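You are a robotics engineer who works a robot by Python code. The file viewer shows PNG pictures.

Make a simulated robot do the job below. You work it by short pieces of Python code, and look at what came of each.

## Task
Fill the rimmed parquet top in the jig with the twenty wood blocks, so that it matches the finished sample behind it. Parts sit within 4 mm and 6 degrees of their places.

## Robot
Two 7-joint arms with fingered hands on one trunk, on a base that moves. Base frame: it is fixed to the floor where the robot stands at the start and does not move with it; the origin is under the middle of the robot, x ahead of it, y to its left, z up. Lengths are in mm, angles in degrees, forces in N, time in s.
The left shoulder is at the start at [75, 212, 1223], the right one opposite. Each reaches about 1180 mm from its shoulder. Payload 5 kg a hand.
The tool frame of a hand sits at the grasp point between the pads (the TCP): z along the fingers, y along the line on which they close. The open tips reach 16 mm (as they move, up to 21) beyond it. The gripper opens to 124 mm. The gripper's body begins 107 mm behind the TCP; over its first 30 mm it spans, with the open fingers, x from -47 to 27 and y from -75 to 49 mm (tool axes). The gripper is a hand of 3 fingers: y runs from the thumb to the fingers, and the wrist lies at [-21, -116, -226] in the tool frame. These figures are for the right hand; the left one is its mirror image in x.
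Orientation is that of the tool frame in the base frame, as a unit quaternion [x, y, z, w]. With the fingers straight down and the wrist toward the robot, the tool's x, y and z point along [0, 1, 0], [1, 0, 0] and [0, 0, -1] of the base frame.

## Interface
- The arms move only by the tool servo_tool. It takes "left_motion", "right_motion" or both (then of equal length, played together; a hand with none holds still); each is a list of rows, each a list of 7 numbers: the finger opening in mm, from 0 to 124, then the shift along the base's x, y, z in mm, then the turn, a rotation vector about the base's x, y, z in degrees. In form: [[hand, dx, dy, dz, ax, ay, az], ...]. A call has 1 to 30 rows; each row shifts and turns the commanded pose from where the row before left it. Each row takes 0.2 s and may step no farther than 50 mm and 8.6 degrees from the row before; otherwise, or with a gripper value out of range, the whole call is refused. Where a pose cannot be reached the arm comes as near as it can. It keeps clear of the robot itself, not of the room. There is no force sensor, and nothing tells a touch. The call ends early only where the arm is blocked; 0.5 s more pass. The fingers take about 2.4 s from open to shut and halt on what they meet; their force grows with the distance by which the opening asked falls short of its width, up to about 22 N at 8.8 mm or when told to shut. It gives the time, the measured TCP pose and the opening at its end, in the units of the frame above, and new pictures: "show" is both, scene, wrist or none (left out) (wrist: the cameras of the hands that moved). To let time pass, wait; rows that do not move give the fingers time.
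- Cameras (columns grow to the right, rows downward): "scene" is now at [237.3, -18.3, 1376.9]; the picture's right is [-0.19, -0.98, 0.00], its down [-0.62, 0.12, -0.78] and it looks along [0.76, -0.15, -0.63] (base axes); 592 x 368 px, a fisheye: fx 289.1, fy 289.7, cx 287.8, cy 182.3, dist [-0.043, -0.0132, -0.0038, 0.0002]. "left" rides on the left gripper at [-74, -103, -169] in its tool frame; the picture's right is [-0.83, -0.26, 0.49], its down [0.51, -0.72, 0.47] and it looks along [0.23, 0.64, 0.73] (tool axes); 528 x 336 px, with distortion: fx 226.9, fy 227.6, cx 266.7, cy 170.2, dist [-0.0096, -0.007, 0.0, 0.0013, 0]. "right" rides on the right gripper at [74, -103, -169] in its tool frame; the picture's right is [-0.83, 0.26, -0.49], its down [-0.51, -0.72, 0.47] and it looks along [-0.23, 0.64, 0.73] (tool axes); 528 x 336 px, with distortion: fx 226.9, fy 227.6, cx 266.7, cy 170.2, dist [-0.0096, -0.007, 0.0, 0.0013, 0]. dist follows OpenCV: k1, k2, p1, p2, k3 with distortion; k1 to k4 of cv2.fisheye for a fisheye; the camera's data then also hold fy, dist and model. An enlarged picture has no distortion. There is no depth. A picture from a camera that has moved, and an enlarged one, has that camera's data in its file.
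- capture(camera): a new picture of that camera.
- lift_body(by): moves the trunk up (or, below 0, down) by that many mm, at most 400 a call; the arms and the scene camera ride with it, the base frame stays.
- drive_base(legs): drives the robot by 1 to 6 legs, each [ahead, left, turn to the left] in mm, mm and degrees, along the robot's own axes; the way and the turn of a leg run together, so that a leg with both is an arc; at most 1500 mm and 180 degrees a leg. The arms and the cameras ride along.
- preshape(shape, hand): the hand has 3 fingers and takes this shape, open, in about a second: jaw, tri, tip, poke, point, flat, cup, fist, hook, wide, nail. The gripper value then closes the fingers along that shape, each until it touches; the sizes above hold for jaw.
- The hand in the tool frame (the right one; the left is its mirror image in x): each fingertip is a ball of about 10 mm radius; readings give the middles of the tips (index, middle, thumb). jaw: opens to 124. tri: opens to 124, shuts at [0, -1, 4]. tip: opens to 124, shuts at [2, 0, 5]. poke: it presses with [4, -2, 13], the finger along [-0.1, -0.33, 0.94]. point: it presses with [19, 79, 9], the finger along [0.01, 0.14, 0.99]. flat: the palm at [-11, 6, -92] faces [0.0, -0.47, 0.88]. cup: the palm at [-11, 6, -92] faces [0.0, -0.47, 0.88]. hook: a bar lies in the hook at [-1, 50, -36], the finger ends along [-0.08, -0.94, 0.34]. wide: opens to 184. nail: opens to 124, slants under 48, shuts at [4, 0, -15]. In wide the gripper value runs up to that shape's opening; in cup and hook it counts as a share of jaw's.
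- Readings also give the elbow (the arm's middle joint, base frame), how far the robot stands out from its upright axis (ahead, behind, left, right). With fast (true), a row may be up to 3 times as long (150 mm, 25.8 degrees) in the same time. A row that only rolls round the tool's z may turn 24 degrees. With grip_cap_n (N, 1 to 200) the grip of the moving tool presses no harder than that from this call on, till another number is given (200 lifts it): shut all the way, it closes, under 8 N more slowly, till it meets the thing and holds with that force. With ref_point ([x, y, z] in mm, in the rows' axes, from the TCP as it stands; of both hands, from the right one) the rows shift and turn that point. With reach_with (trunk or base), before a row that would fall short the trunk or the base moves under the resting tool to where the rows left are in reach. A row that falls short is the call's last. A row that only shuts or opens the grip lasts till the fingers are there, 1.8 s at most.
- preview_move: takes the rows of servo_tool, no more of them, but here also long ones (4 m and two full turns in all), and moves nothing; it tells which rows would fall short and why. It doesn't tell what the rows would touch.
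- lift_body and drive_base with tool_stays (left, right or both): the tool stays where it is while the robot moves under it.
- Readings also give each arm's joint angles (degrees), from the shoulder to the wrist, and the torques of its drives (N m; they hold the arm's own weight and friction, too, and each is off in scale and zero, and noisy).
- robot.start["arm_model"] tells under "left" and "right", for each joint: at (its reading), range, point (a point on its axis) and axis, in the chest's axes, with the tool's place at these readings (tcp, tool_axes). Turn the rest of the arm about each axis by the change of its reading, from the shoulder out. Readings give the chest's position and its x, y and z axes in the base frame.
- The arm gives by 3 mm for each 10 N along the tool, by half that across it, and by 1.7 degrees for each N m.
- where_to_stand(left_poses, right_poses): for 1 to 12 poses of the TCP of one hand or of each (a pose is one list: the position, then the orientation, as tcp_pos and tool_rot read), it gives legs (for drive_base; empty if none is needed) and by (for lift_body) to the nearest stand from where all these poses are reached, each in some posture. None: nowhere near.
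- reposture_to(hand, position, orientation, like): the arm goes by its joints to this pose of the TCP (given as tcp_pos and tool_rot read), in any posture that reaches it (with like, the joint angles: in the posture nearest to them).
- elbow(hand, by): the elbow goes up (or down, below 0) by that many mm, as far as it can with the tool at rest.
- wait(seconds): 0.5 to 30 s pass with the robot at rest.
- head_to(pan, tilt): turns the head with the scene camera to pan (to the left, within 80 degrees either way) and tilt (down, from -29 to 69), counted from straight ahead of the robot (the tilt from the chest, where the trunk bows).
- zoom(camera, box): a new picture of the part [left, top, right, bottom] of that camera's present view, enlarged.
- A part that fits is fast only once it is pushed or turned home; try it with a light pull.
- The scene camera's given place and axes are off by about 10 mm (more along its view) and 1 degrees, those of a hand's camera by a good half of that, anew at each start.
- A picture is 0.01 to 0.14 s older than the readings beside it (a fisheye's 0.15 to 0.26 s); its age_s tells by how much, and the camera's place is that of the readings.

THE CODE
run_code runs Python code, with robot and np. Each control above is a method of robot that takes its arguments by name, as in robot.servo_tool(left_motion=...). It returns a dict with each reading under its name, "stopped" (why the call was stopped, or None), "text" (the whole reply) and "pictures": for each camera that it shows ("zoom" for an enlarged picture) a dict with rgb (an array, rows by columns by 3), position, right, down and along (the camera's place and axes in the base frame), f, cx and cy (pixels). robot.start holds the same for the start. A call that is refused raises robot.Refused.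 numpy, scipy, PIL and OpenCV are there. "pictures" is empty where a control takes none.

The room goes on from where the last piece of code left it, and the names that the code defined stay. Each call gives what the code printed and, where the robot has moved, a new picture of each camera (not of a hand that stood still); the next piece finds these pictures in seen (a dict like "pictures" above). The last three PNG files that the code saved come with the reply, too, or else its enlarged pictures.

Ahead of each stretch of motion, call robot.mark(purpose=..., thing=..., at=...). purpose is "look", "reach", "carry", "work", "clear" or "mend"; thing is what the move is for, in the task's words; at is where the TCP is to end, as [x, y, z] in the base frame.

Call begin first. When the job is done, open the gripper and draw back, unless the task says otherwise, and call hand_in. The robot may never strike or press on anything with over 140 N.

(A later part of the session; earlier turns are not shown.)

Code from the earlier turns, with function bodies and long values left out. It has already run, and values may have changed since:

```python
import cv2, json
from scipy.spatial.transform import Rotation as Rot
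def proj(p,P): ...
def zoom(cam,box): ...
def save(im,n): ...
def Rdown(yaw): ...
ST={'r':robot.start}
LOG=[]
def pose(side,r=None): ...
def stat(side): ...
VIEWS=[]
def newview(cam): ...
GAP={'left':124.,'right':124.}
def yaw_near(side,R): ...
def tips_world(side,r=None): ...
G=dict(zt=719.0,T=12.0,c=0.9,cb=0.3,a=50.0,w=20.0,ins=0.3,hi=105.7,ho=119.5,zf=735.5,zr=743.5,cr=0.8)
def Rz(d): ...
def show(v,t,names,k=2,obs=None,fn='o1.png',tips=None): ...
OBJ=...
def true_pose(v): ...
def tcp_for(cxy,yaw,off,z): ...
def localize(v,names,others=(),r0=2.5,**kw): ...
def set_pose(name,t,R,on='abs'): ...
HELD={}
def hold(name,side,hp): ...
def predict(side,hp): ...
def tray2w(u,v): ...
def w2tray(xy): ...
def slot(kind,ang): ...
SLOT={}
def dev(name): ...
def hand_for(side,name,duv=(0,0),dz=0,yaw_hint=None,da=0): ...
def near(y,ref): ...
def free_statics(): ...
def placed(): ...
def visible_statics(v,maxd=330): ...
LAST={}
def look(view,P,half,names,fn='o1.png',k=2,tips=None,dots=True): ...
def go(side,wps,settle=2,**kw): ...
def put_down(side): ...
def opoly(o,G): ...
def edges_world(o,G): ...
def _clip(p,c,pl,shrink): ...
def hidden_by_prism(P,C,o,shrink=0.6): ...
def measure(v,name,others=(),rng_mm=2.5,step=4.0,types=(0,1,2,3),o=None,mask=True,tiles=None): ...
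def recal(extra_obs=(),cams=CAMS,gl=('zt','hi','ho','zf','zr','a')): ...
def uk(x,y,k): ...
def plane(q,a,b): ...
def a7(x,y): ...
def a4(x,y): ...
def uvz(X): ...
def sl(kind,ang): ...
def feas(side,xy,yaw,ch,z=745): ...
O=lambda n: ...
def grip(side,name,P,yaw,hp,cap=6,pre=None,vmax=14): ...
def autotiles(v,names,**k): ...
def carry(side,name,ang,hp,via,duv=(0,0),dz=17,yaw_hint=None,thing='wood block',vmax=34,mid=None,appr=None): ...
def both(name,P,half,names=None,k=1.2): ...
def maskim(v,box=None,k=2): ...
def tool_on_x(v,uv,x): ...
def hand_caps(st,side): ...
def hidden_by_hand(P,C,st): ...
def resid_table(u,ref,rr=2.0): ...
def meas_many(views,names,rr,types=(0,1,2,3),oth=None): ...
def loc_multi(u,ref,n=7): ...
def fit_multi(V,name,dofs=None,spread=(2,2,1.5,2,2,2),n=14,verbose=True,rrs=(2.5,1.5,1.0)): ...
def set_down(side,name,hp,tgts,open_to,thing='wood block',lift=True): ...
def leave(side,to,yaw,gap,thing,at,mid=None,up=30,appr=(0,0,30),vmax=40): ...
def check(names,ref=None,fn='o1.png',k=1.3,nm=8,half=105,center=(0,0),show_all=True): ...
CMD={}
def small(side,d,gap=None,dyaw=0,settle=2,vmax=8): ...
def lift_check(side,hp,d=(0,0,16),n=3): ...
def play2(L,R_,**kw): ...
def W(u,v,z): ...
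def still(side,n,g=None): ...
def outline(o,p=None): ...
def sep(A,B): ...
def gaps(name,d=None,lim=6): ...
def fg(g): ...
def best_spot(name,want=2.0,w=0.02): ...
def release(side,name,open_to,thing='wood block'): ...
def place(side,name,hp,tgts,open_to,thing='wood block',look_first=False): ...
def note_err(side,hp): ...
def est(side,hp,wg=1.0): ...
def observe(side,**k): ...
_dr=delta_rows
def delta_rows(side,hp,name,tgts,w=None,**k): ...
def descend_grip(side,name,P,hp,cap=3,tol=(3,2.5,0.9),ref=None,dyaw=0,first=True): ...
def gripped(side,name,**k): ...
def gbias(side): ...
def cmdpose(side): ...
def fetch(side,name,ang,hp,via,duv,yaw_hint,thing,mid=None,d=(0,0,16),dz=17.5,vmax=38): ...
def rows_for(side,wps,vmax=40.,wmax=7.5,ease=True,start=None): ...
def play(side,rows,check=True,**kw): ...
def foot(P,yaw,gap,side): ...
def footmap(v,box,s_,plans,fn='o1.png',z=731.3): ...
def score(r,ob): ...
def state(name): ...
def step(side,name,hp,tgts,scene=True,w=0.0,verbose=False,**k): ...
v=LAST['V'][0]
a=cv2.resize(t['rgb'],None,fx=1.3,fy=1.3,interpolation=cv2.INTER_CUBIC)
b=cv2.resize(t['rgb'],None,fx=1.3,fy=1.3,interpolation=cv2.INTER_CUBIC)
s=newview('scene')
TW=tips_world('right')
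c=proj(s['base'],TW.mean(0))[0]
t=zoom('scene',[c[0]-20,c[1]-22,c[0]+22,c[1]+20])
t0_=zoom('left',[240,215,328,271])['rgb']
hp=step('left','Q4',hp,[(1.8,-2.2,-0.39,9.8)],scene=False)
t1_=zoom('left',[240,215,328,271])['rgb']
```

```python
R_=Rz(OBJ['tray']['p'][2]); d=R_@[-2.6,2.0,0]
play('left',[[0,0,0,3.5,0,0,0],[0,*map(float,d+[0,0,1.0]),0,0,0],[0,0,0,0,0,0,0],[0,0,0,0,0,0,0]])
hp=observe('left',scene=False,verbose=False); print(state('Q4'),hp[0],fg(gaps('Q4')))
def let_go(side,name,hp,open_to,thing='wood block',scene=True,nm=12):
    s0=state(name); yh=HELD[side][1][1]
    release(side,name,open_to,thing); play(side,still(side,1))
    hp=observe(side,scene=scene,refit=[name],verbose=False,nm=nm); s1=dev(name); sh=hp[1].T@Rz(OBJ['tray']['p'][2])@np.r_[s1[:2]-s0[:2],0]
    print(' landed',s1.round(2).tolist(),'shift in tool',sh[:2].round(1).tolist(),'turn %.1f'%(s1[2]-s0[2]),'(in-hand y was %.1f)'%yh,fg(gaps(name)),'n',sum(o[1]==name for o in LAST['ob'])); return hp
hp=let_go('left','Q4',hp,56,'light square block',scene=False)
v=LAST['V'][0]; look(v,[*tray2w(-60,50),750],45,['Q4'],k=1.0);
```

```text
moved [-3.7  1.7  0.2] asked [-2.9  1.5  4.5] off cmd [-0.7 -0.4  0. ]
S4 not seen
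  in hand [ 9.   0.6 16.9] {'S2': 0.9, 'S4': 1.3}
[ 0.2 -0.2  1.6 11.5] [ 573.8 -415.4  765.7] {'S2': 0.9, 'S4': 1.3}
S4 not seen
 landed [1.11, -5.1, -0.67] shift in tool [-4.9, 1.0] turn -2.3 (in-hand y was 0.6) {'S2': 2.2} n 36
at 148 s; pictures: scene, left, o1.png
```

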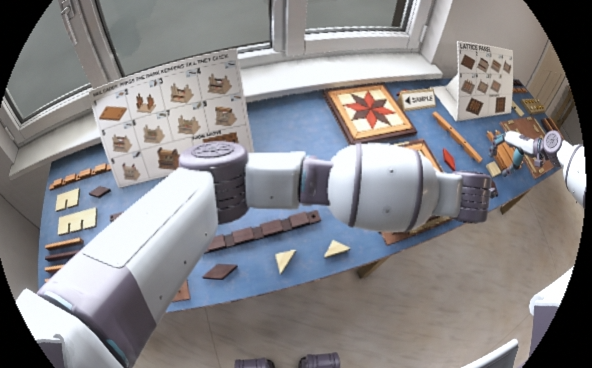

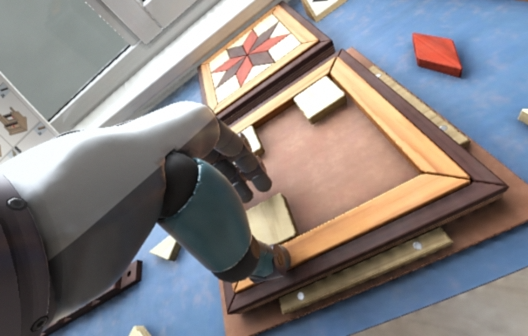

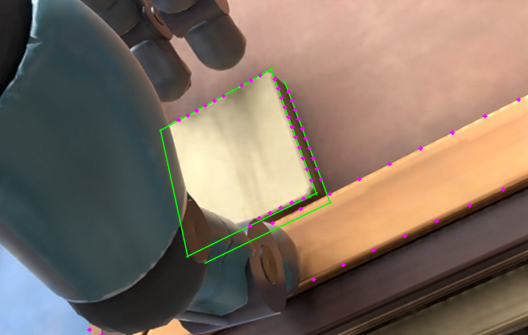

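```python
robot.mark(purpose='work',thing='light square block: slide it home',at=(hp[0]+R_@[-3,7,0]).tolist())
play('left',[[56,0,0,6,0,0,0],[35,0,0,0,0,0,0],[12,0,0,0,0,0,0],[12,0,0,0,0,0,0],[12,0,0,-4,0,0,0],[12,0,0,-4.5,0,0,0],[12,0,0,0,0,0,0]]); stat('left'); print(ST['r']['left_joint torques'])
d=R_@[-4.0,9.0,0]
play('left',[[12,*map(float,d/3),0,0,0]]*3+[[12,0,0,0,0,0,0]]); stat('left')
robot.mark(purpose='clear',thing='light square block',at=(hp[0]+[0,0,25]).tolist())
small('left',np.array([0,0,26.]),gap=36,vmax=13)
OBJ['Q4']['p'][:2]=tray2w(-60.36-0.5,60.36-0.5)
hp=observe('left',scene=False,refit=['Q4'],nm=20); print(fg(gaps('Q4')))
v=LAST['V'][0]; look(v,[*tray2w(-60,50),750],45,['Q4'],k=1.0);
```

```text
moved [ 0.6 -0.4  0.9] asked [ 0.   0.  -2.5] off cmd [-0.1 -0.7  3.1]
left p [ 575.  -416.5  766.3] yaw 11.03 z [0.001, -0.008, -1.0] gap 13.9 jaw tips [[-9.4, 16.4, 4.7], [16.6, 15.1, 4.5], [0.5, -17.6, 3.1]] q [85.4, -9.7, -93.1, 96.2, 22.4, -110.0, 107.9] elb [543.0, 19.0, 964.4] t 151.2
[25.99, -12.53, 11.46, 7.4, -0.66, 0.07, -0.2]
   moved [-4.6  7.3  1. ] asked [-5.7  8.1  0. ] off cmd [ 0.9 -1.4  4.1]
left p [ 570.4 -409.2  767.3] yaw 11.12 z [0.001, -0.011, -1.0] gap 11.9 jaw tips [[-9.4, 16.4, 4.7], [16.6, 15.1, 4.5], [-1.2, -14.8, 2.3]] q [85.0, -8.8, -93.1, 97.9, 22.1, -110.5, 108.3] elb [542.3, 23.1, 962.8] t 152.5
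   moved [-1.4  1.7 22.3] asked [ 0.  0. 26.] off cmd [-0.5  0.3  0.4]
 view 82 left ex [0.2, -0.0, 0.1, 0.4, -0.1, 1.5] ref 115/133 {'Q4': '40/44', 'S2': '42/46', 'S4': '7/10'}
 hand [ 569.2 -406.9  791.4] yaw 11.14 tilt [0.005, -0.004] true-cmd [-0.3  0.8  2.2]
  nb {'S2': [-0.4, 1.1, 0.1], 'S4': [-0.3, 0.7, -0.2]}
  Q4 [574.2, -409.6, 100.3] sd [0.17, 0.14, 0.29] dev [1.07, -3.45, -0.83] 
{'S2': 2.1, 'S4': 5.0}
at 153 s; pictures: scene, left, o1.png
```

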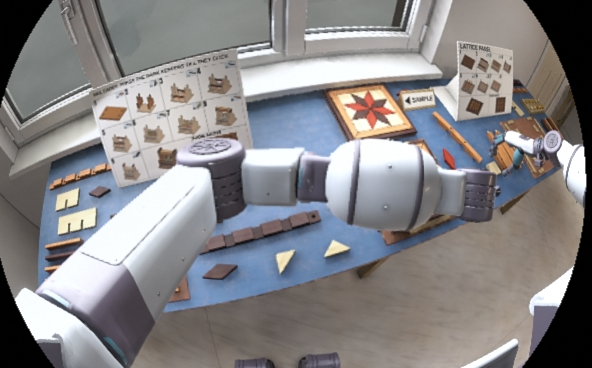

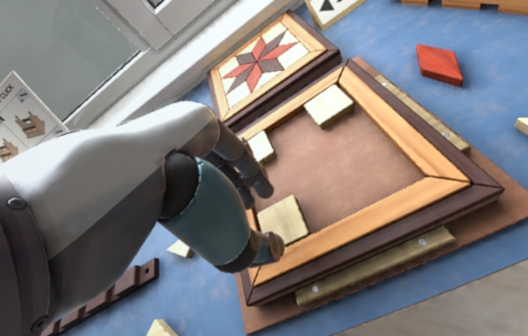

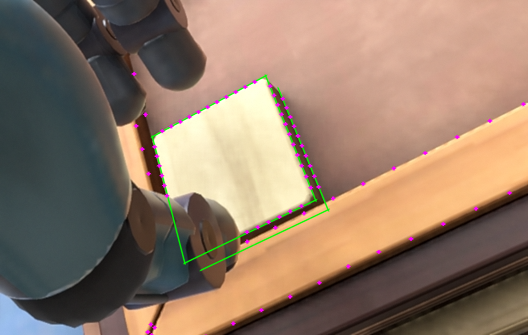

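```python
def tri_grasp(name,side): o=OBJ[name]['p']; return tcp_for(o[:2],o[2],(3.7 if side=='left' else -3.7,-13.5),G['zt']+17.5),o[2]
PgL,ywL=tri_grasp('T2','left')
robot.mark(purpose='reach',thing='light triangle block',at=PgL.tolist())
go('left',[(hp[0]+[-15,30,15],11,38),(PgL+[5,-15,60],ywL,38),(PgL+[0,0,30],ywL,38)],start=cmdpose('left')); stat('left')
hp=observe('right',scene=False,ref=['Q2']); v=LAST['V'][0]
ob=fit_multi([v],'Q2',n=10,spread=(2.5,2.5,2,0,0,0)); fit_multi([v],'D3',n=6,spread=(1.5,1.5,1.5,0,0,0)); fit_multi([v],'R3',n=6,spread=(1.5,1.5,1.5,0,0,0))
t=zoom('right',[40,160,320,336]); show(v,t,['Q2','D3','R3'],k=1.5,obs=ob);
```

```text
moved [-83.3 192.5 -24.5] asked [-83.6 190.9 -22.2] off cmd [-0.2  1.9 -1.9]
left p [ 485.7 -215.   765.1] yaw 11.77 z [0.003, -0.003, -1.0] gap 36.5 jaw tips [[-8.2, 28.6, 4.6], [16.1, 27.9, 4.5], [0.2, -30.2, 5.0]] q [101.5, 5.4, -112.7, 127.8, 36.6, -110.4, 136.6] elb [607.6, 147.0, 1065.0] t 155.7
 view 83 right ex [0.1, 0.1, 0.1, -0.3, -0.6, -0.2] ref 95/142 {}
 hand [ 673.5 -823.6  768.7] yaw 13.73 tilt [0.001, -0.003] true-cmd [-0.5  0.4 -0.4]
  nb {}
   Q2 score 46.1/52 [675.34, -825.59, 13.8] sd [0.1, 0.09, 0.32]
   Q2 score 25.3/29 [679.66, -824.71, 12.78] sd [0.19, 0.13, 0.59]
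   D3 score 25.4/40 [615.39, -774.92, 13.89] sd [0.14, 0.06, 0.13]
   R3 score 40.1/50 [612.75, -717.5, 7.09] sd [0.14, 0.06, 0.16]
   R3 score 29.4/49 [613.53, -717.37, 6.21] sd [0.15, 0.07, 0.16]
at 156 s; pictures: scene, left, o1.png
```

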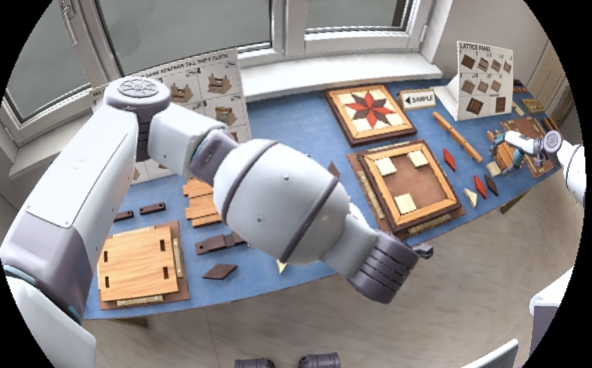

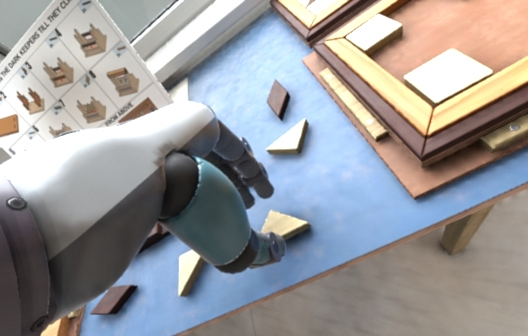

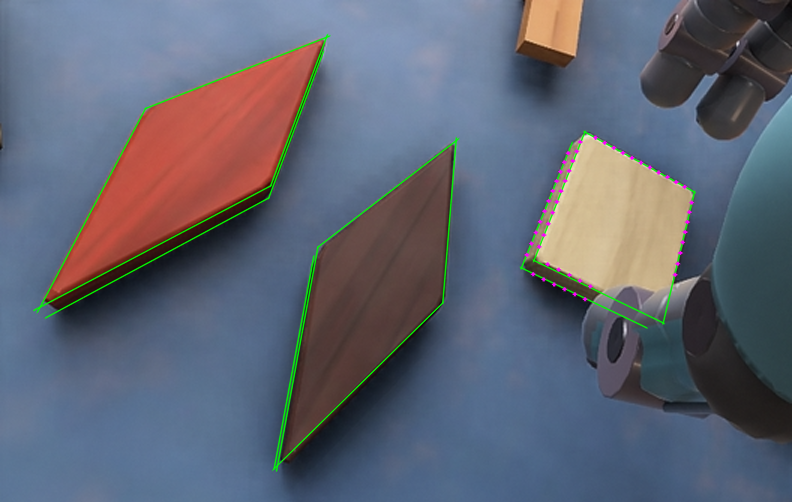

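```python
lib12=r'''
TILT={'left':0.,'right':0.}
def Rhand(yaw,tau): return Rdown(yaw)@Rot.from_euler('x',tau,degrees=True).as_matrix()
def yaw_of(R): return np.degrees(np.arctan2(-R[0,0],R[1,0]))
def rows_for(side,wps,vmax=40.,wmax=7.5,ease=True,start=None):
    p0,R0=start or pose(side); Ps=[p0];Gs=[GAP[side]];Ys=[yaw_near(side,R0)];Ts=[TILT[side]]
    for w in wps: Ps.append(np.array(w[0],float)); Ys.append(w[1]); Gs.append(w[2]); Ts.append(w[3] if len(w)>3 else 0.)
    Ps=np.array(Ps);Ys=np.array(Ys,float);Gs=np.array(Gs,float);Ts=np.array(Ts,float)
    seg=np.maximum(np.linalg.norm(np.diff(Ps,axis=0),axis=1)/vmax,np.hypot(np.diff(Ys),np.diff(Ts)*1.3)/wmax)+1e-6
    s=np.r_[0,np.cumsum(seg)]; L=s[-1]; n=max(1,int(np.ceil(L)))
    while True:
        k=n-np.arange(n); w=np.minimum(1,np.minimum((np.arange(n)+1)*0.45,0.1*k**1.5 if vmax>25 else 0.3*k))
        if w.sum()>=L: break
        n+=1
    ss=np.r_[0,np.cumsum(w)]/w.sum()*L; h=np.minimum(np.minimum(ss,L-ss),0.6)
    A=np.mean([np.array([np.interp(ss+k*h,s,c) for c in(*Ps.T,Ys,Gs,Ts)]).T for k in np.linspace(-1,1,7)],axis=0)
    tilt0=Rot.from_matrix(R0@Rhand(Ys[0],Ts[0]).T).as_rotvec()*0.5; rows=[];Rp=None
    for k in range(n+1):
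        Rk=Rot.from_rotvec(tilt0*(1-ss[k]/L))*Rot.from_matrix(Rhand(A[k,3],A[k,5]))
        if k: rows.append([float(np.clip(A[k,4],0,124)),*(A[k,:3]-A[k-1,:3]),*np.degrees((Rk*Rp.inv()).as_rotvec())])
        Rp=Rk
    PEND[side]=Ts[-1]; return [[float(x) for x in r] for r in rows]
PEND={}
def go(side,wps,settle=2,**kw):
    a={k:kw.pop(k) for k in('vmax','wmax','ease','start') if k in kw}
    rows=rows_for(side,wps,**a); rows+=[[rows[-1][0],0,0,0,0,0,0]]*settle; r=play(side,rows,**kw); TILT[side]=PEND[side]; return r
def lows(side,hp,st=None):
    """heights over the tray floor of the thumb's and the fingers' lowest points"""
    tp=np.array((st or ST['r'])[side+'_fingertips']); f=lambda q:(hp[0]+hp[1]@q)[2]-G['zf']
    return np.array([f([0,tp[2,1]-3,17.0]),min(f([t[0],t[1]+3,17.2]) for t in tp[:2])])
def tilt_target(side,name,duv,tau,yaw_hint,clear=1.0,da=0):
    P,Rh=hand_for(side,name,duv,0,yaw_hint,da); yw=near(yaw_of(Rh),yaw_hint); _,t,R=HELD[side]
    c=P+Rh@t; Rt=Rhand(yw,tau); P=c-Rt@t; lo=lows(side,(P,Rt)); P[2]+=max(12.2+clear-lo.max(),clear-lo.min())
    return P,yw,(P+Rt@t)[2]-G['zf']
def fetch(side,name,ang,hp,via,duv,yaw_hint,thing,tau=0,mid=None,d=(0,0,16),up=13,vmax=38,scene=True,**k):
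    SLOT[name]=ang; P,yw,h=tilt_target(side,name,duv,tau,yaw_hint); HT[name]=h; robot.mark(purpose='carry',thing=thing,at=P.tolist()); print('to',P,round(yw,1),'h %.1f'%h)
    lift_check(side,hp,d=d); st=cmdpose(side); y0=yaw_near(side,st[1])
    wps=[(st[0]+np.array(x[:3]),y0+(x[3] if len(x)>3 else 0),0) for x in via]+[(np.array(p,float),y,0) for p,y in(mid or [])]
    back=wps[-1][0]-P; back[2]=0; back*=8/np.linalg.norm(back)
    go(side,wps+[(P+back+[0,0,up+22],yw,0,tau),(P+[0,0,up],yw,0,tau)],vmax=vmax,start=st); stat(side)
    hp=observe(side,scene=scene,**k); print(' lows',lows(side,hp)); return hp
HT={}
def step(side,name,hp,tgts,scene=True,verbose=False,**k):
    play(side,_dr(side,hp,name,tgts,vmax=5)); hp=observe(side,scene=scene,verbose=verbose,**k)
    print(' ->',state(name).round(2).tolist(),'tilt',OBJ[name]['p'][4:6].round(1).tolist(),'TCPz %.1f'%hp[0][2],'lows',lows(side,hp),'true-cmd',hp[0]-CMD[side]); return hp
'''
open('lib12.py','w').write(lib12); exec(lib12)
o=OBJ['Q2']['p']; PgR=tcp_for(o[:2],o[2],(-2,-1),G['zt']+18.0)
robot.mark(purpose='reach',thing='light square block',at=PgR.tolist())
descend_grip('right','Q2',PgR,hp,cap=3); hp=gripped('right','Q2',spread=(1.2,1.2,1.5,0,0,0),fn='o2.png')
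hp=fetch('right','Q2',225,hp,[(-5,15,35)],(2.5,2.0),101,'light square block',tau=9); both('Q2',[*tray2w(-60,-60),750],45,['Q2'],k=0.8)
```

```text
moved [  1.2   0.9 -30.6] asked [  1.4  -0.5 -31.1] off cmd [-0.2  1.9  0.7]
 down err [ 1.1 -0.9 -1.3] reading z 19.3 vision z 19.3
right p [ 675.4 -822.8  738.5] yaw 13.65 z [0.003, -0.005, -1.0] gap 45.5 jaw tips [[9.3, 30.6, 5.0], [-15.2, 31.2, 4.9], [-0.6, -36.2, 4.2]] q [92.9, 87.8, -96.6, 78.8, 128.0, -27.2, -49.0] elb [205.0, -764.4, 1193.1] t 158.5
   Q2 score 24.1/27 [675.07, -825.99, 13.84] sd [0.14, 0.1, 0.37]
 view 85 ['D3', 'R3', 'R2'] 148 ex [0.0, 0.1, 0.1] hand [ 675.  -822.7  738.3] in hand [-3.1 -0.7 19. ] angle 0.3
to [ 594.2 -519.4  761. ] 100.9 h 5.2
   moved [ 1.9  1.3 15.5] asked [ 0.  0. 16.] off cmd [1.9 3.  0.1]
 gap 45.5 -> 45.4
   moved [-81.3 300.5  18.4] asked [-82.5 303.6  20.5] off cmd [ 3.2 -0.1 -2. ]
right p [ 596.  -521.   772.4] yaw 101.05 z [0.029, -0.152, -0.988] gap 43.9 jaw tips [[9.3, 30.6, 5.0], [-15.2, 31.2, 4.9], [-0.4, -34.5, 4.6]] q [97.0, 81.1, -92.2, 107.3, 109.6, -63.2, -85.2] elb [252.4, -757.3, 1178.1] t 163.4
 view 86 right ex [0.1, 0.0, 0.1, -0.0, 0.8, -0.8] ref 83/96 {'Q2': '26/31', 'S2': '35/53', 'S3': '11/16'}
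 view 87 scene ex [-0.0, 0.0, -0.0, 0.0, 0.9, 0.8] ref 89/97 {'Q2': '23/26', 'S2': '43/49', 'S3': '30/35'}
 hand [ 595.8 -519.7  771.8] yaw 101.18 tilt [0.029, -0.15] true-cmd [ 3.   1.1 -2.6]
  nb {'S2': [-0.6, 0.9, -0.1], 'S3': [0.2, 0.3, -0.6]}
  Q2 [599.6, -523.3, 100.7, 753.9, 2.7, 9.1] sd [0.19, 0.19, 0.35, 0.29, 0.66, 0.67] dev [3.95, 0.77, -0.52] over floor 16.7
  in hand [-3.1 -1.4 18.3] {'S2': 5.5, 'S3': 0.8}
 lows [23.5 12.4]
at 163 s; pictures: scene, right, o2.png, o1.png
```

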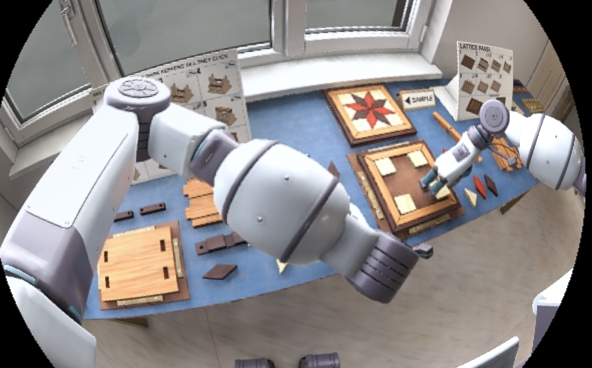

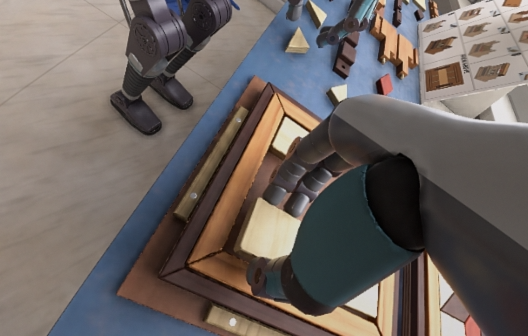

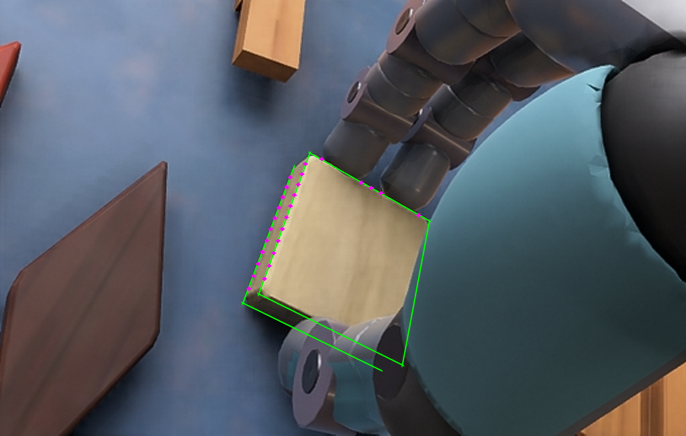

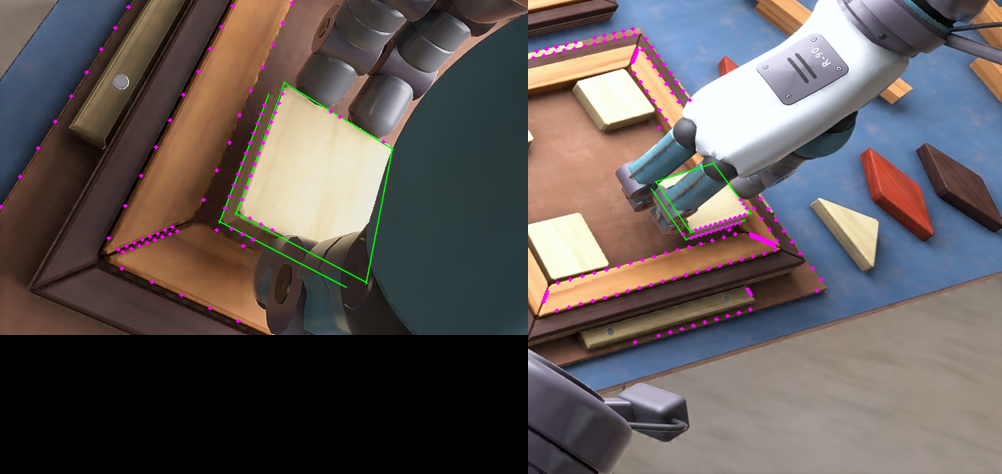

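```python
hp=step('right','Q2',hp,[(2.0,2.0,0,11),(2.0,2.0,0,5.7)])
st=state('Q2'); lo=lows('right',hp); h=st[3]-max(0,min(lo[0]-12.7,lo[1]-0.8))
hp=step('right','Q2',hp,[(-2.3,-0.2,0,h)])
hp=let_go('right','Q2',hp,56,'light square block'); both('Q2',[*tray2w(-60,-60),750],45,['Q2'],k=0.8)
```

```text
moved [ -4.1   1.6 -10.9] asked [ -2.2   0.8 -11. ] off cmd [ 1.3  0.7 -1.9]
  in hand [-4.3 -0.9 18.5] {'S2': 3.1, 'S3': 2.4}
 -> [1.56, 2.52, -0.55, 6.01] tilt [2.4, 9.1] TCPz 761.3 lows [13.1  1.9] true-cmd [ 1.3  0.8 -2.1]
   moved [-2.3 -2.7 -0.7] asked [-3.3 -3.5 -0.4] off cmd [ 2.2  1.4 -2.2]
  in hand [-3.7 -0.4 16.9] {'S2': -0.3, 'S3': 1.5}
 -> [-1.49, 1.09, -0.48, 5.53] tilt [2.6, 9.1] TCPz 759.3 lows [11.3 -0.2] true-cmd [ 2.7  1.7 -3.6]
 landed [-0.42, 1.12, 0.61] shift in tool [-1.1, 0.0] turn 1.1 (in-hand y was -0.4) {'S2': 1.1, 'S3': 0.8} n 41
at 167 s; pictures: scene, right, o1.png
```

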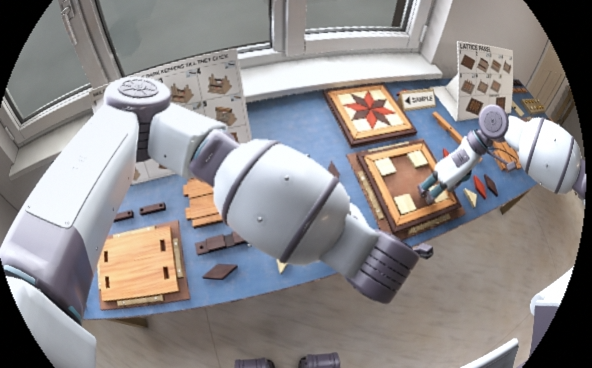

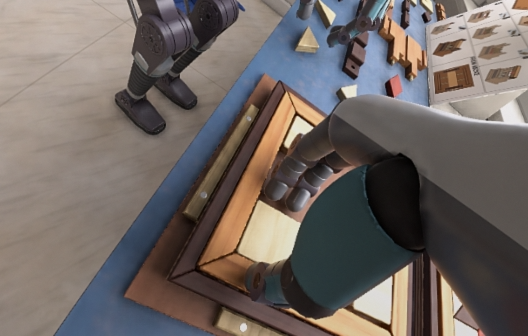

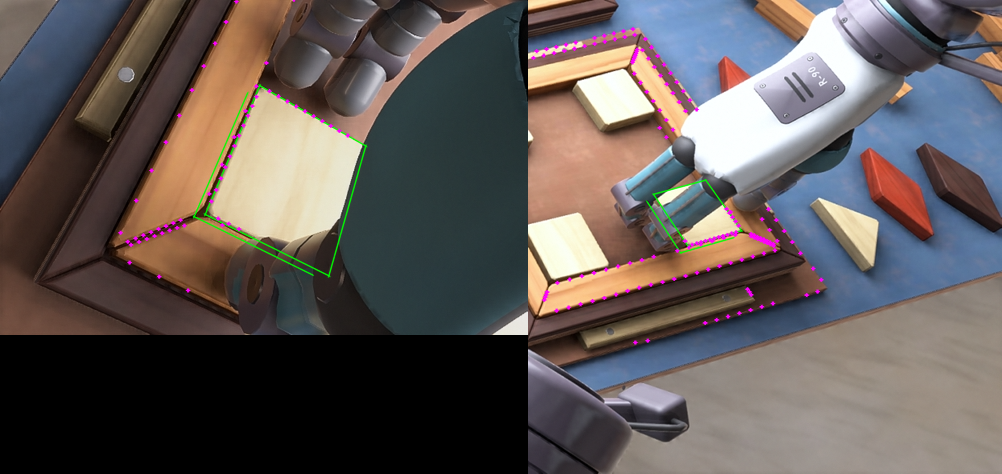

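```python
RT=lambda:Rz(OBJ['tray']['p'][2])
def tip_to(side,k,uv,zt_):
    """TCP position that puts fingertip k over tray point uv"""
    R=pose(side)[1]; m=1 if side=='right' else -1; yf=10+GAP[side]/2; tp=np.array([[8.8*m,yf-0.3,5],[-15.8*m,yf-0.3,5],[0,-yf-1.2,4]][k])
    q=np.r_[tray2w(*uv),0]-R@tp; q[2]=zt_; return q
def path_rows(side,p0,pts,gap=None):
    rows=[]; g=GAP[side] if gap is None else gap
    for q,vm in pts:
        n=max(1,int(np.ceil(np.linalg.norm(q-p0)/vm))); rows+=[[float(g),*map(float,(q-p0)/n),0,0,0]]*n; p0=q
        if vm<8: rows+=[[float(g),0,0,0,0,0,0]]
    return rows
p0=cmdpose('right')[0]; p0[2]=pose('right')[0][2]; print(p0,hp[0],pose('right')[0],lows('right',pose('right')))
zp=p0[2]+2.5-lows('right',pose('right'))[1]
p0[:2]=0.5*(p0[:2]+hp[0][:2])
c=35.83+1.8-0.9-6.4; ov=2.2   # ball middle at a packed square's inner corner
pts=[(tip_to('right',0,(-73.5,-(35.83+1.8-9)-2.0),zp),4.5),(tip_to('right',0,(-66,-16),zp),20),
     (tip_to('right',1,(20,-20),zp),30),(tip_to('right',1,(c+ov,-c-ov),zp),5),(tip_to('right',1,(19,-17),zp),20),
     (tip_to('right',1,(19,17),zp),25),(tip_to('right',1,(c+ov-.5,c+ov-1),zp),5),(tip_to('right',1,(17,17),zp),20),
     (tip_to('right',0,(-19,15),zp),25),(tip_to('right',0,(-c-ov+.5,c+ov-1),zp),5),(tip_to('right',0,(-22,22),zp+4),20),(tip_to('right',0,(-15,10),zp+30),16)]
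robot.mark(purpose='work',thing='light square blocks: push them into their corners',at=pts[-3][0].tolist())
rows=path_rows('right',p0,pts); print(len(rows)); play('right',rows+still('right',2)); stat('right')
for n in('Q1','Q2','Q3','Q4'):
    s_=slot('q',SLOT[n]); OBJ[n]['p'][2]-=dev(n)[2]; OBJ[n]['p'][:2]=tray2w(*(s_[:2]+np.sign(s_[:2])*1.0))
hp=observe('right',refit=['Q1','Q2','Q3','Q4'],nb=['S1','S2','S3','S4'],nm=12)
look(LAST['V'][1],[*tray2w(0,0),745],95,['Q1','Q2','Q3','Q4'],k=1.5);
```

```text
[ 588.8 -522.3  760.7] [ 587.9 -522.4  759.5] [ 588.  -522.2  760.7] [13.3  0.1]
34
   moved [54.7 40.6 33. ] asked [54.6 41.6 32.4] off cmd [ 0.7  0.4 -1.7]
right p [ 642.7 -481.6  793.7] yaw 101.96 z [0.03, -0.153, -0.988] gap 55.3 jaw tips [[9.1, 37.3, 4.8], [-16.5, 37.9, 5.4], [0.5, -39.2, 4.0]] q [101.0, 75.1, -92.3, 104.9, 109.6, -65.6, -81.2] elb [302.3, -742.1, 1173.3] t 174.7
 view 94 right ex [-0.0, -0.1, 0.0, -0.0, -0.2, 0.1] ref 154/187 {'Q1': '10/12', 'Q2': '28/33', 'Q3': '2/2', 'Q4': '42/55', 'S1': '3/3', 'S2': '48/53', 'S3': '30/34', 'S4': '25/28'}
 view 95 scene ex [-0.0, 0.0, 0.0, -0.4, 0.5, 0.6] ref 86/95 {'Q1': '6/7', 'Q2': '36/44', 'Q3': '51/54', 'Q4': '40/44', 'S1': '40/45', 'S2': '44/47', 'S3': '29/32', 'S4': '44/47'}
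 hand [ 643.1 -481.8  793.9] yaw 101.96 tilt [0.032, -0.153] true-cmd [ 1.1  0.1 -1.4]
  nb {'S1': [1.1, 0.3, -0.0], 'S2': [-0.6, 1.1, 0.1], 'S3': [-0.5, -0.4, 0.1], 'S4': [-0.4, 1.0, -0.0]}
  Q1 [716.0, -501.8, 10.8] sd [0.19, 0.14, 0.4] dev [1.54, -0.7, -0.41] 
  Q2 [595.9, -525.7, 101.1] sd [0.09, 0.12, 0.2] dev [-0.14, -0.93, -0.1] 
  Q3 [692.4, -382.3, 11.1] sd [0.13, 0.17, 0.37] dev [1.55, 0.35, -0.11] 
  Q4 [572.1, -408.1, 100.2] sd [0.08, 0.11, 0.2] dev [-0.76, -1.62, -0.95]
at 175 s; pictures: scene, right, o1.png
```

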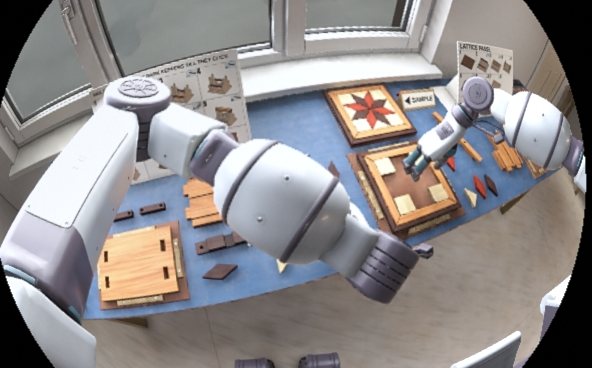

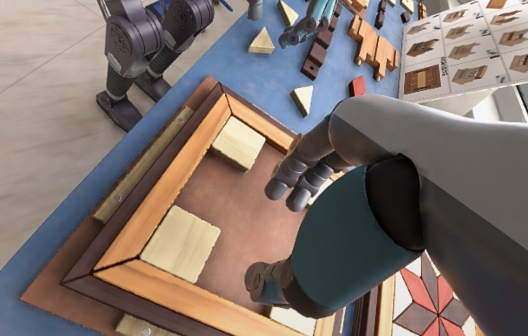

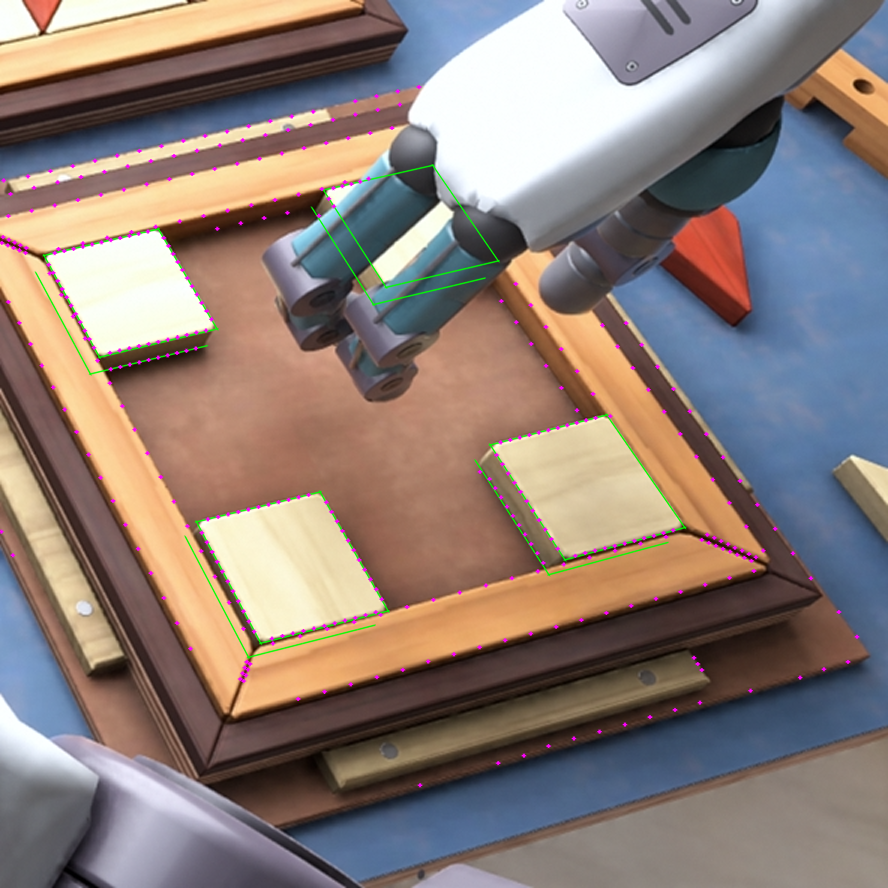

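```python
p0=est('right',hp); zp=hp[0][2]-lows('right',hp)[1]+1.8+0.8
pts=[(tip_to('right',0,(-72,17),zp+14),25),(tip_to('right',0,(-73,20),zp),7),(tip_to('right',0,(-74,32.0),zp),5),(tip_to('right',0,(-72,20),zp+2),14),(tip_to('right',0,(-65,12),zp+30),16)]
robot.mark(purpose='work',thing='light square block: push it into its corner',at=pts[2][0].tolist())
play('right',path_rows('right',p0,pts))
PgR,ywR=tri_grasp('T4','right'); robot.mark(purpose='reach',thing='light triangle block',at=PgR.tolist())
st=cmdpose('right')
go('right',[(st[0]+[0,-25,22],92,50),(PgR+[5,40,75],ywR+25,38),(PgR+[0,0,32],ywR,38)],start=st,wmax=8.2); stat('right')
OBJ['Q4']['p'][:3]=[*tray2w(-61.1,61.3),101]
check(['Q1','Q2','Q3','Q4'],k=1.1)
```

```text
moved [-48.4  -5.4   1.6] asked [-49.7  -7.2  -0.9] off cmd [2.  2.2 0.8]
   moved [  -7.9 -175.1  -26.3] asked [  -8.9 -175.   -24.5] off cmd [ 3.   2.1 -1. ]
right p [ 586.4 -662.1  769. ] yaw -76.67 z [-0.002, 0.004, -1.0] gap 37.7 jaw tips [[7.7, 29.6, 4.7], [-15.4, 29.1, 5.6], [0.2, -30.2, 4.1]] q [96.2, 87.6, -98.1, 120.8, 39.0, -83.0, 123.7] elb [206.5, -767.0, 1191.9] t 183.8
  Q1 dev [1.48, -1.49, -0.03] 45/54
  Q2 dev [-0.21, -1.14, -0.03] 46/55
  Q3 dev [1.49, 0.43, -0.13] 50/54
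  Q4 dev [-1.19, 1.74, 0.02] 40/44
at 184 s; pictures: scene, right, o1.png
```

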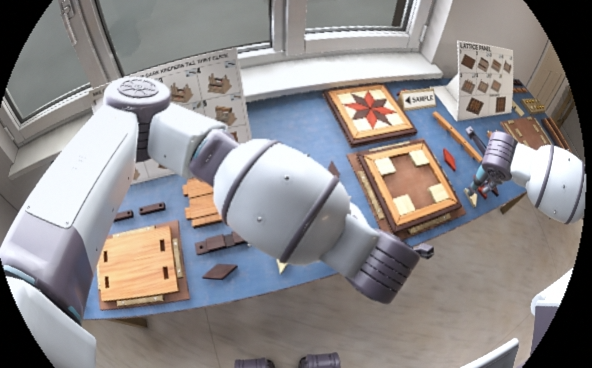

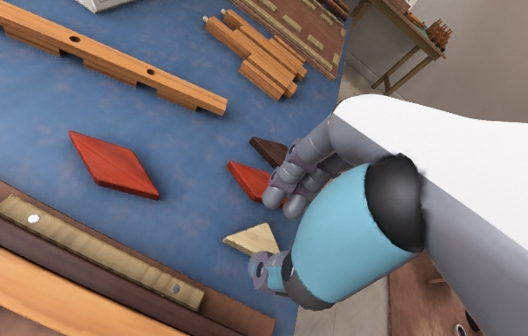

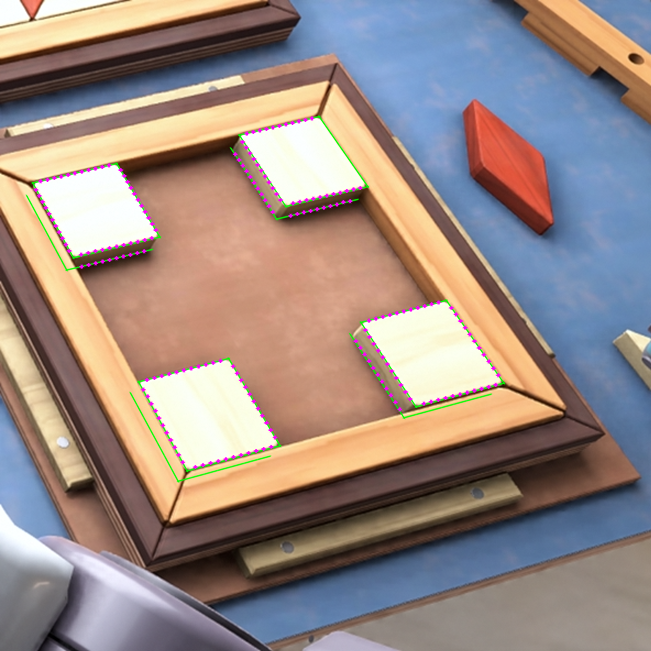

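```python
def pick(side,name,graspf,thing,cap=3,fn='o1.png',ref=None,tol=(1.8,2.5,0.9)):
    hp=observe(side,scene=False,ref=[name]+(ref or []),verbose=False); P,yw=graspf(name,side); u=LAST['V'][0]
    ob=[o for o in LAST['ob'] if o[1]==name]; print(' hover err',hp[0]-P,'dyaw %.1f'%((yw-yaw_of(hp[1])+180)%360-180),'n',len(ob),'ex',u['e0'][3:])
    robot.mark(purpose='reach',thing=thing,at=P.tolist())
    descend_grip(side,name,P,hp,cap=cap,tol=tol,ref=[name]+(ref or []),dyaw=(yw-yaw_of(hp[1])+180)%360-180)
    return gripped(side,name,spread=(1.5,1.5,2.5,0,0,0),fn=fn,nm=12,ref=ref or [])
def tri_grasp(name,side): o=OBJ[name]['p']; return tcp_for(o[:2],o[2],(3.7 if side=='left' else -3.7,-13.5),G['zt']+17.8),o[2]
hp=pick('left','T2',tri_grasp,'light triangle block')
```

```text
hover err [-0.7  1.8 28.2] dyaw 0.4 n 30 ex [-0.4  0.1  0.1]
   moved [ -0.1  -2.2 -28.1] asked [  0.3  -0.6 -29.1] off cmd [-0.7  0.2 -0.9]
 down err [ 0.7 -0.1  0.2] reading z 17.7 vision z 17.6
left p [ 485.3 -217.2  737. ] yaw 12.18 z [0.0, 0.0, -1.0] gap 20.9 jaw tips [[-8.9, 17.9, 4.5], [15.6, 22.7, 5.0], [0.5, -23.3, 3.2]] q [99.8, 5.3, -114.8, 125.4, 34.4, -108.5, 136.7] elb [600.3, 144.2, 1052.4] t 186.3
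   T2 score 11.7/16 [470.96, -215.69, 13.17] sd [0.27, 0.32, 0.75]
 view 99 ['T1', 'T3', 'D1'] 128 ex [0.1, 0.7, -0.0] hand [ 485.3 -216.1  737.2] in hand [  3.4 -14.   17.8] angle 1.0
at 186 s; pictures: scene, left, o1.png
```

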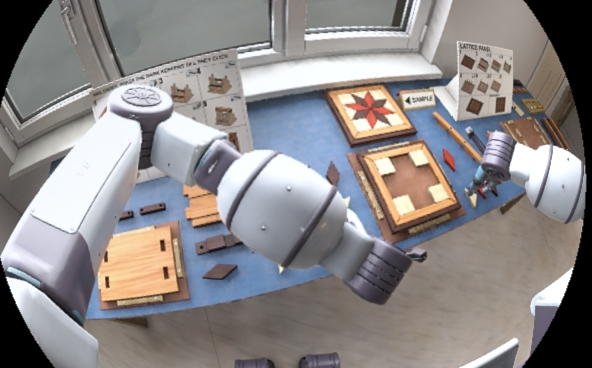

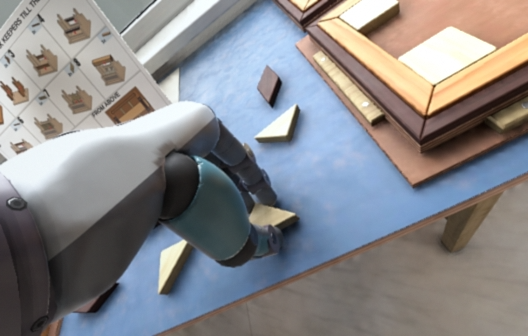

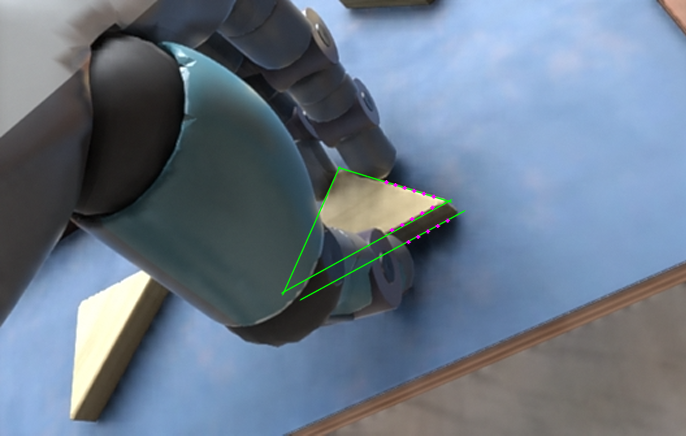

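```python
hp=fetch('left','T2',90,hp,[(10,-10,35)],(0,-2.5),-79,'light triangle block',tau=12); both('T2',[*tray2w(0,70),750],42,['T2'],k=0.8)
```

```text
to [ 627.1 -390.3  761.5] -79.8 h 9.8
   moved [-0.1 -1.1 14.9] asked [ 0.  0. 16.] off cmd [-1.  -0.8 -2. ]
 gap 20.9 -> 21.3
   moved [ 140.1 -172.6   22.9] asked [ 141.  -173.2   20.9] off cmd [-2.  -0.2 -0. ]
left p [ 625.3 -390.9  774.8] yaw -79.52 z [-0.035, 0.207, -0.978] gap 21.3 jaw tips [[-9.2, 19.0, 5.3], [15.6, 22.7, 5.0], [0.5, -23.3, 3.2]] q [115.5, -1.3, -111.5, 91.9, 77.0, -44.8, 19.9] elb [627.8, 88.8, 1181.0] t 191.1
 view 100 left ex [0.0, -0.1, -0.0, 0.8, -0.2, 0.8] ref 124/163 {'T2': '13/18', 'S4': '39/44', 'Q4': '36/44'}
 view 101 scene ex [0.0, 0.1, 0.0, -0.1, -0.2, 1.1] ref 156/190 {'T2': '2/9', 'S4': '45/51', 'Q3': '27/29', 'Q4': '41/44'}
 hand [ 626.5 -391.   775.8] yaw -79.53 tilt [-0.033, 0.207] true-cmd [-0.8 -0.3  1. ]
  nb {'S4': [-0.6, 1.5, -0.2], 'Q3': [1.5, 0.6, -0.4], 'Q4': [-1.1, 1.8, -0.1]}
  T2 [626.0, -372.0, -77.3, 761.9, -1.1, 11.2] sd [0.43, 0.26, 0.48, 0.52, 1.1, 1.19] dev [-1.2, -1.69, 1.55] over floor 24.8
  in hand [  2.9 -15.4  17.5] {'S4': 3.1, 'Q4': 3.3}
 lows [27.5 16.5]
at 191 s; pictures: scene, left, o1.png
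```

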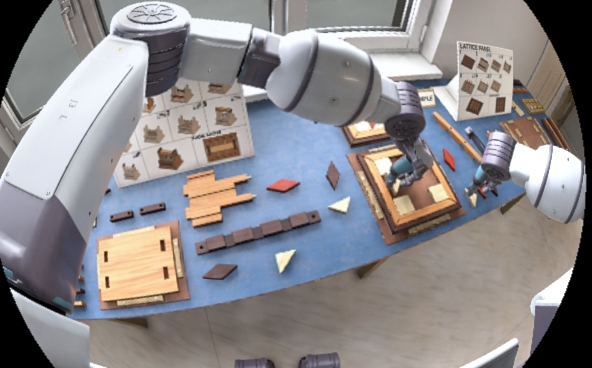

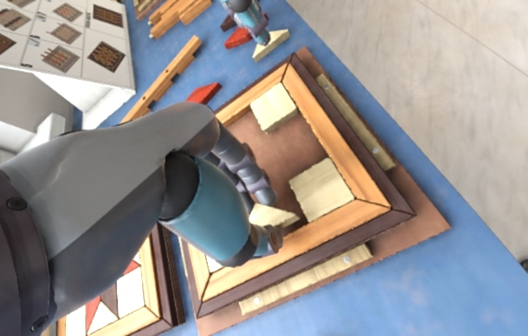

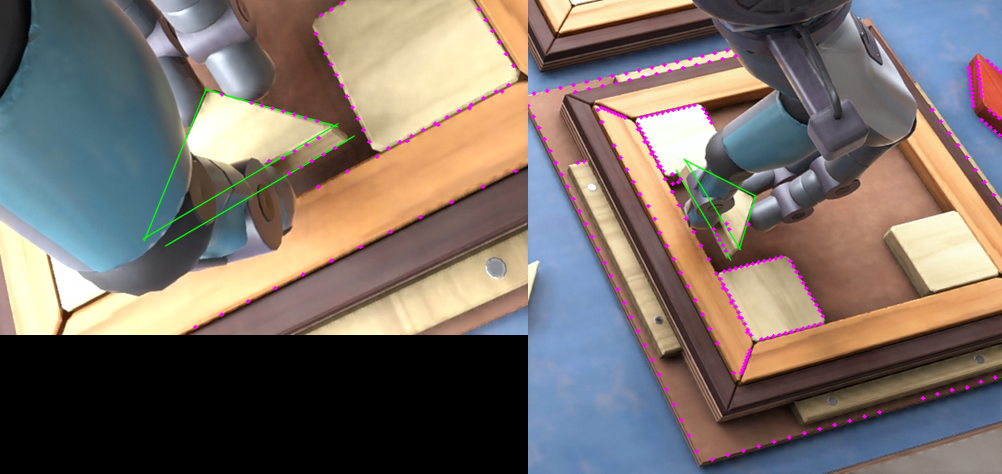

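```python
def sink(side,name,hp,duv,da=0,scene=True,clear=0.9):
    lo=lows(side,hp); h=state(name)[3]+max(12.2+clear-lo.max(),clear+0.3-lo.min())
    hp=step(side,name,hp,[(*duv,da,h+5),(*duv,da,h)],scene=scene)
    lo=lows(side,hp); ex=min(lo.max()-12.2,lo.min())
    if ex>2.6: hp=step(side,name,hp,[(*duv,da,state(name)[3]-ex+1.0)],scene=scene)
    return hp
def push_out(side,name,hp,duv,thing,back=3,up=28,gap=None):
    d=RT()@np.r_[duv,0]; lo=lows(side,hp); d[2]=max(0,min(1.5,13.0-lo.max()),min(1.5,0.8-lo.min())); robot.mark(purpose='work',thing=thing+': push it home',at=(hp[0]+d).tolist())
    n=max(1,int(np.ceil(np.linalg.norm(d)/4.5))); g=GAP[side]; b=-d/np.linalg.norm(d)*back; b[2]=2
    play(side,[[g,*map(float,d/n),0,0,0]]*n+[[g,0,0,0,0,0,0]])
    robot.mark(purpose='clear',thing=thing,at=(hp[0]+d+[0,0,up]).tolist()); g2=g if gap is None else gap
    play(side,[[g,*map(float,b),0,0,0],[g,0,0,10,0,0,0],[g2,0,0,up-17,0,0,0],[g2,0,0,5,0,0,0]]+still(side,2,g2))
hp=sink('left','T2',hp,(0.1,-1.0))
hp=let_go('left','T2',hp,33,'light triangle block')
tp=np.array(ST['r']['left_fingertips']); print(tp)
def tri_push(side,name,hp,over=2.0,pack=1.5):
    """shift (u,v) that brings the two fingers' notch onto the apex of the packed triangle"""
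    m=1 if side=='right' else -1; yf=10+GAP[side]/2-0.3; notch=w2tray(hp[0]+hp[1]@[-3.6*m,yf,5]); s_=slot('t',SLOT[name]); e=s_[:2]/np.linalg.norm(s_[:2])
    return s_[:2]+e*(pack+over-35.1)-notch
duv=tri_push('left','T2',hp); print(duv)
push_out('left','T2',hp,duv,'light triangle block'); OBJ['T2']['p'][:2]=tray2w(0,85.36+1.3)
hp=observe('left',refit=['T2'],nm=12); both('T2',[*tray2w(0,70),750],42,['T2'],k=0.8)
```

```text
moved [  1.    0.3 -14.1] asked [  0.6   0.9 -14.4] off cmd [-1.6 -0.8  0.3]
  in hand [  2.9 -13.5  18.1] {'S4': 3.7, 'Q3': 4.0, 'Q4': 5.3}
 -> [0.9, -1.71, 0.42, 9.57] tilt [1.1, 11.6] TCPz 761.5 lows [13.3  2.1] true-cmd [-0.1  0.9  1.1]
 landed [1.11, -2.68, -0.53] shift in tool [0.3, 0.9] turn -0.9 (in-hand y was -13.5) {'S4': 4.9, 'Q3': 3.8, 'Q4': 5.4} n 39
[[ -9.   25.1   4.8]
 [ 16.1  25.5   5.1]
 [ -0.8 -30.    4.2]]
[-1.5 11.3]
   moved [-4.2 10.2  1.2] asked [-3.6 10.8  0.1] off cmd [-0.5 -1.6  0.1]
   moved [ 1.4 -0.3 26.1] asked [ 1.  -2.8 28. ] off cmd [-0.1  0.9 -1.8]
 view 106 left ex [0.1, -0.1, 0.1, 0.6, 0.6, -1.0] ref 99/130 {'T2': '20/22', 'S4': '15/20', 'Q4': '38/44'}
 view 107 scene ex [-0.0, 0.0, -0.0, -0.2, 0.8, 1.0] ref 98/123 {'T2': '22/23', 'S4': '45/48', 'Q3': '22/22', 'Q4': '41/44'}
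 hand [ 626.1 -380.   785.8] yaw -81.29 tilt [-0.028, 0.208] true-cmd [ 0.9  1.9 -2.7]
  nb {'S4': [-0.7, 1.6, -0.3], 'Q3': [1.5, 0.8, -0.2], 'Q4': [-1.1, 1.8, -0.1]}
  T2 [626.0, -368.4, -78.6] sd [0.14, 0.16, 0.34] dev [-0.53, 1.84, 0.2]
at 197 s; pictures: scene, left, o1.png
```

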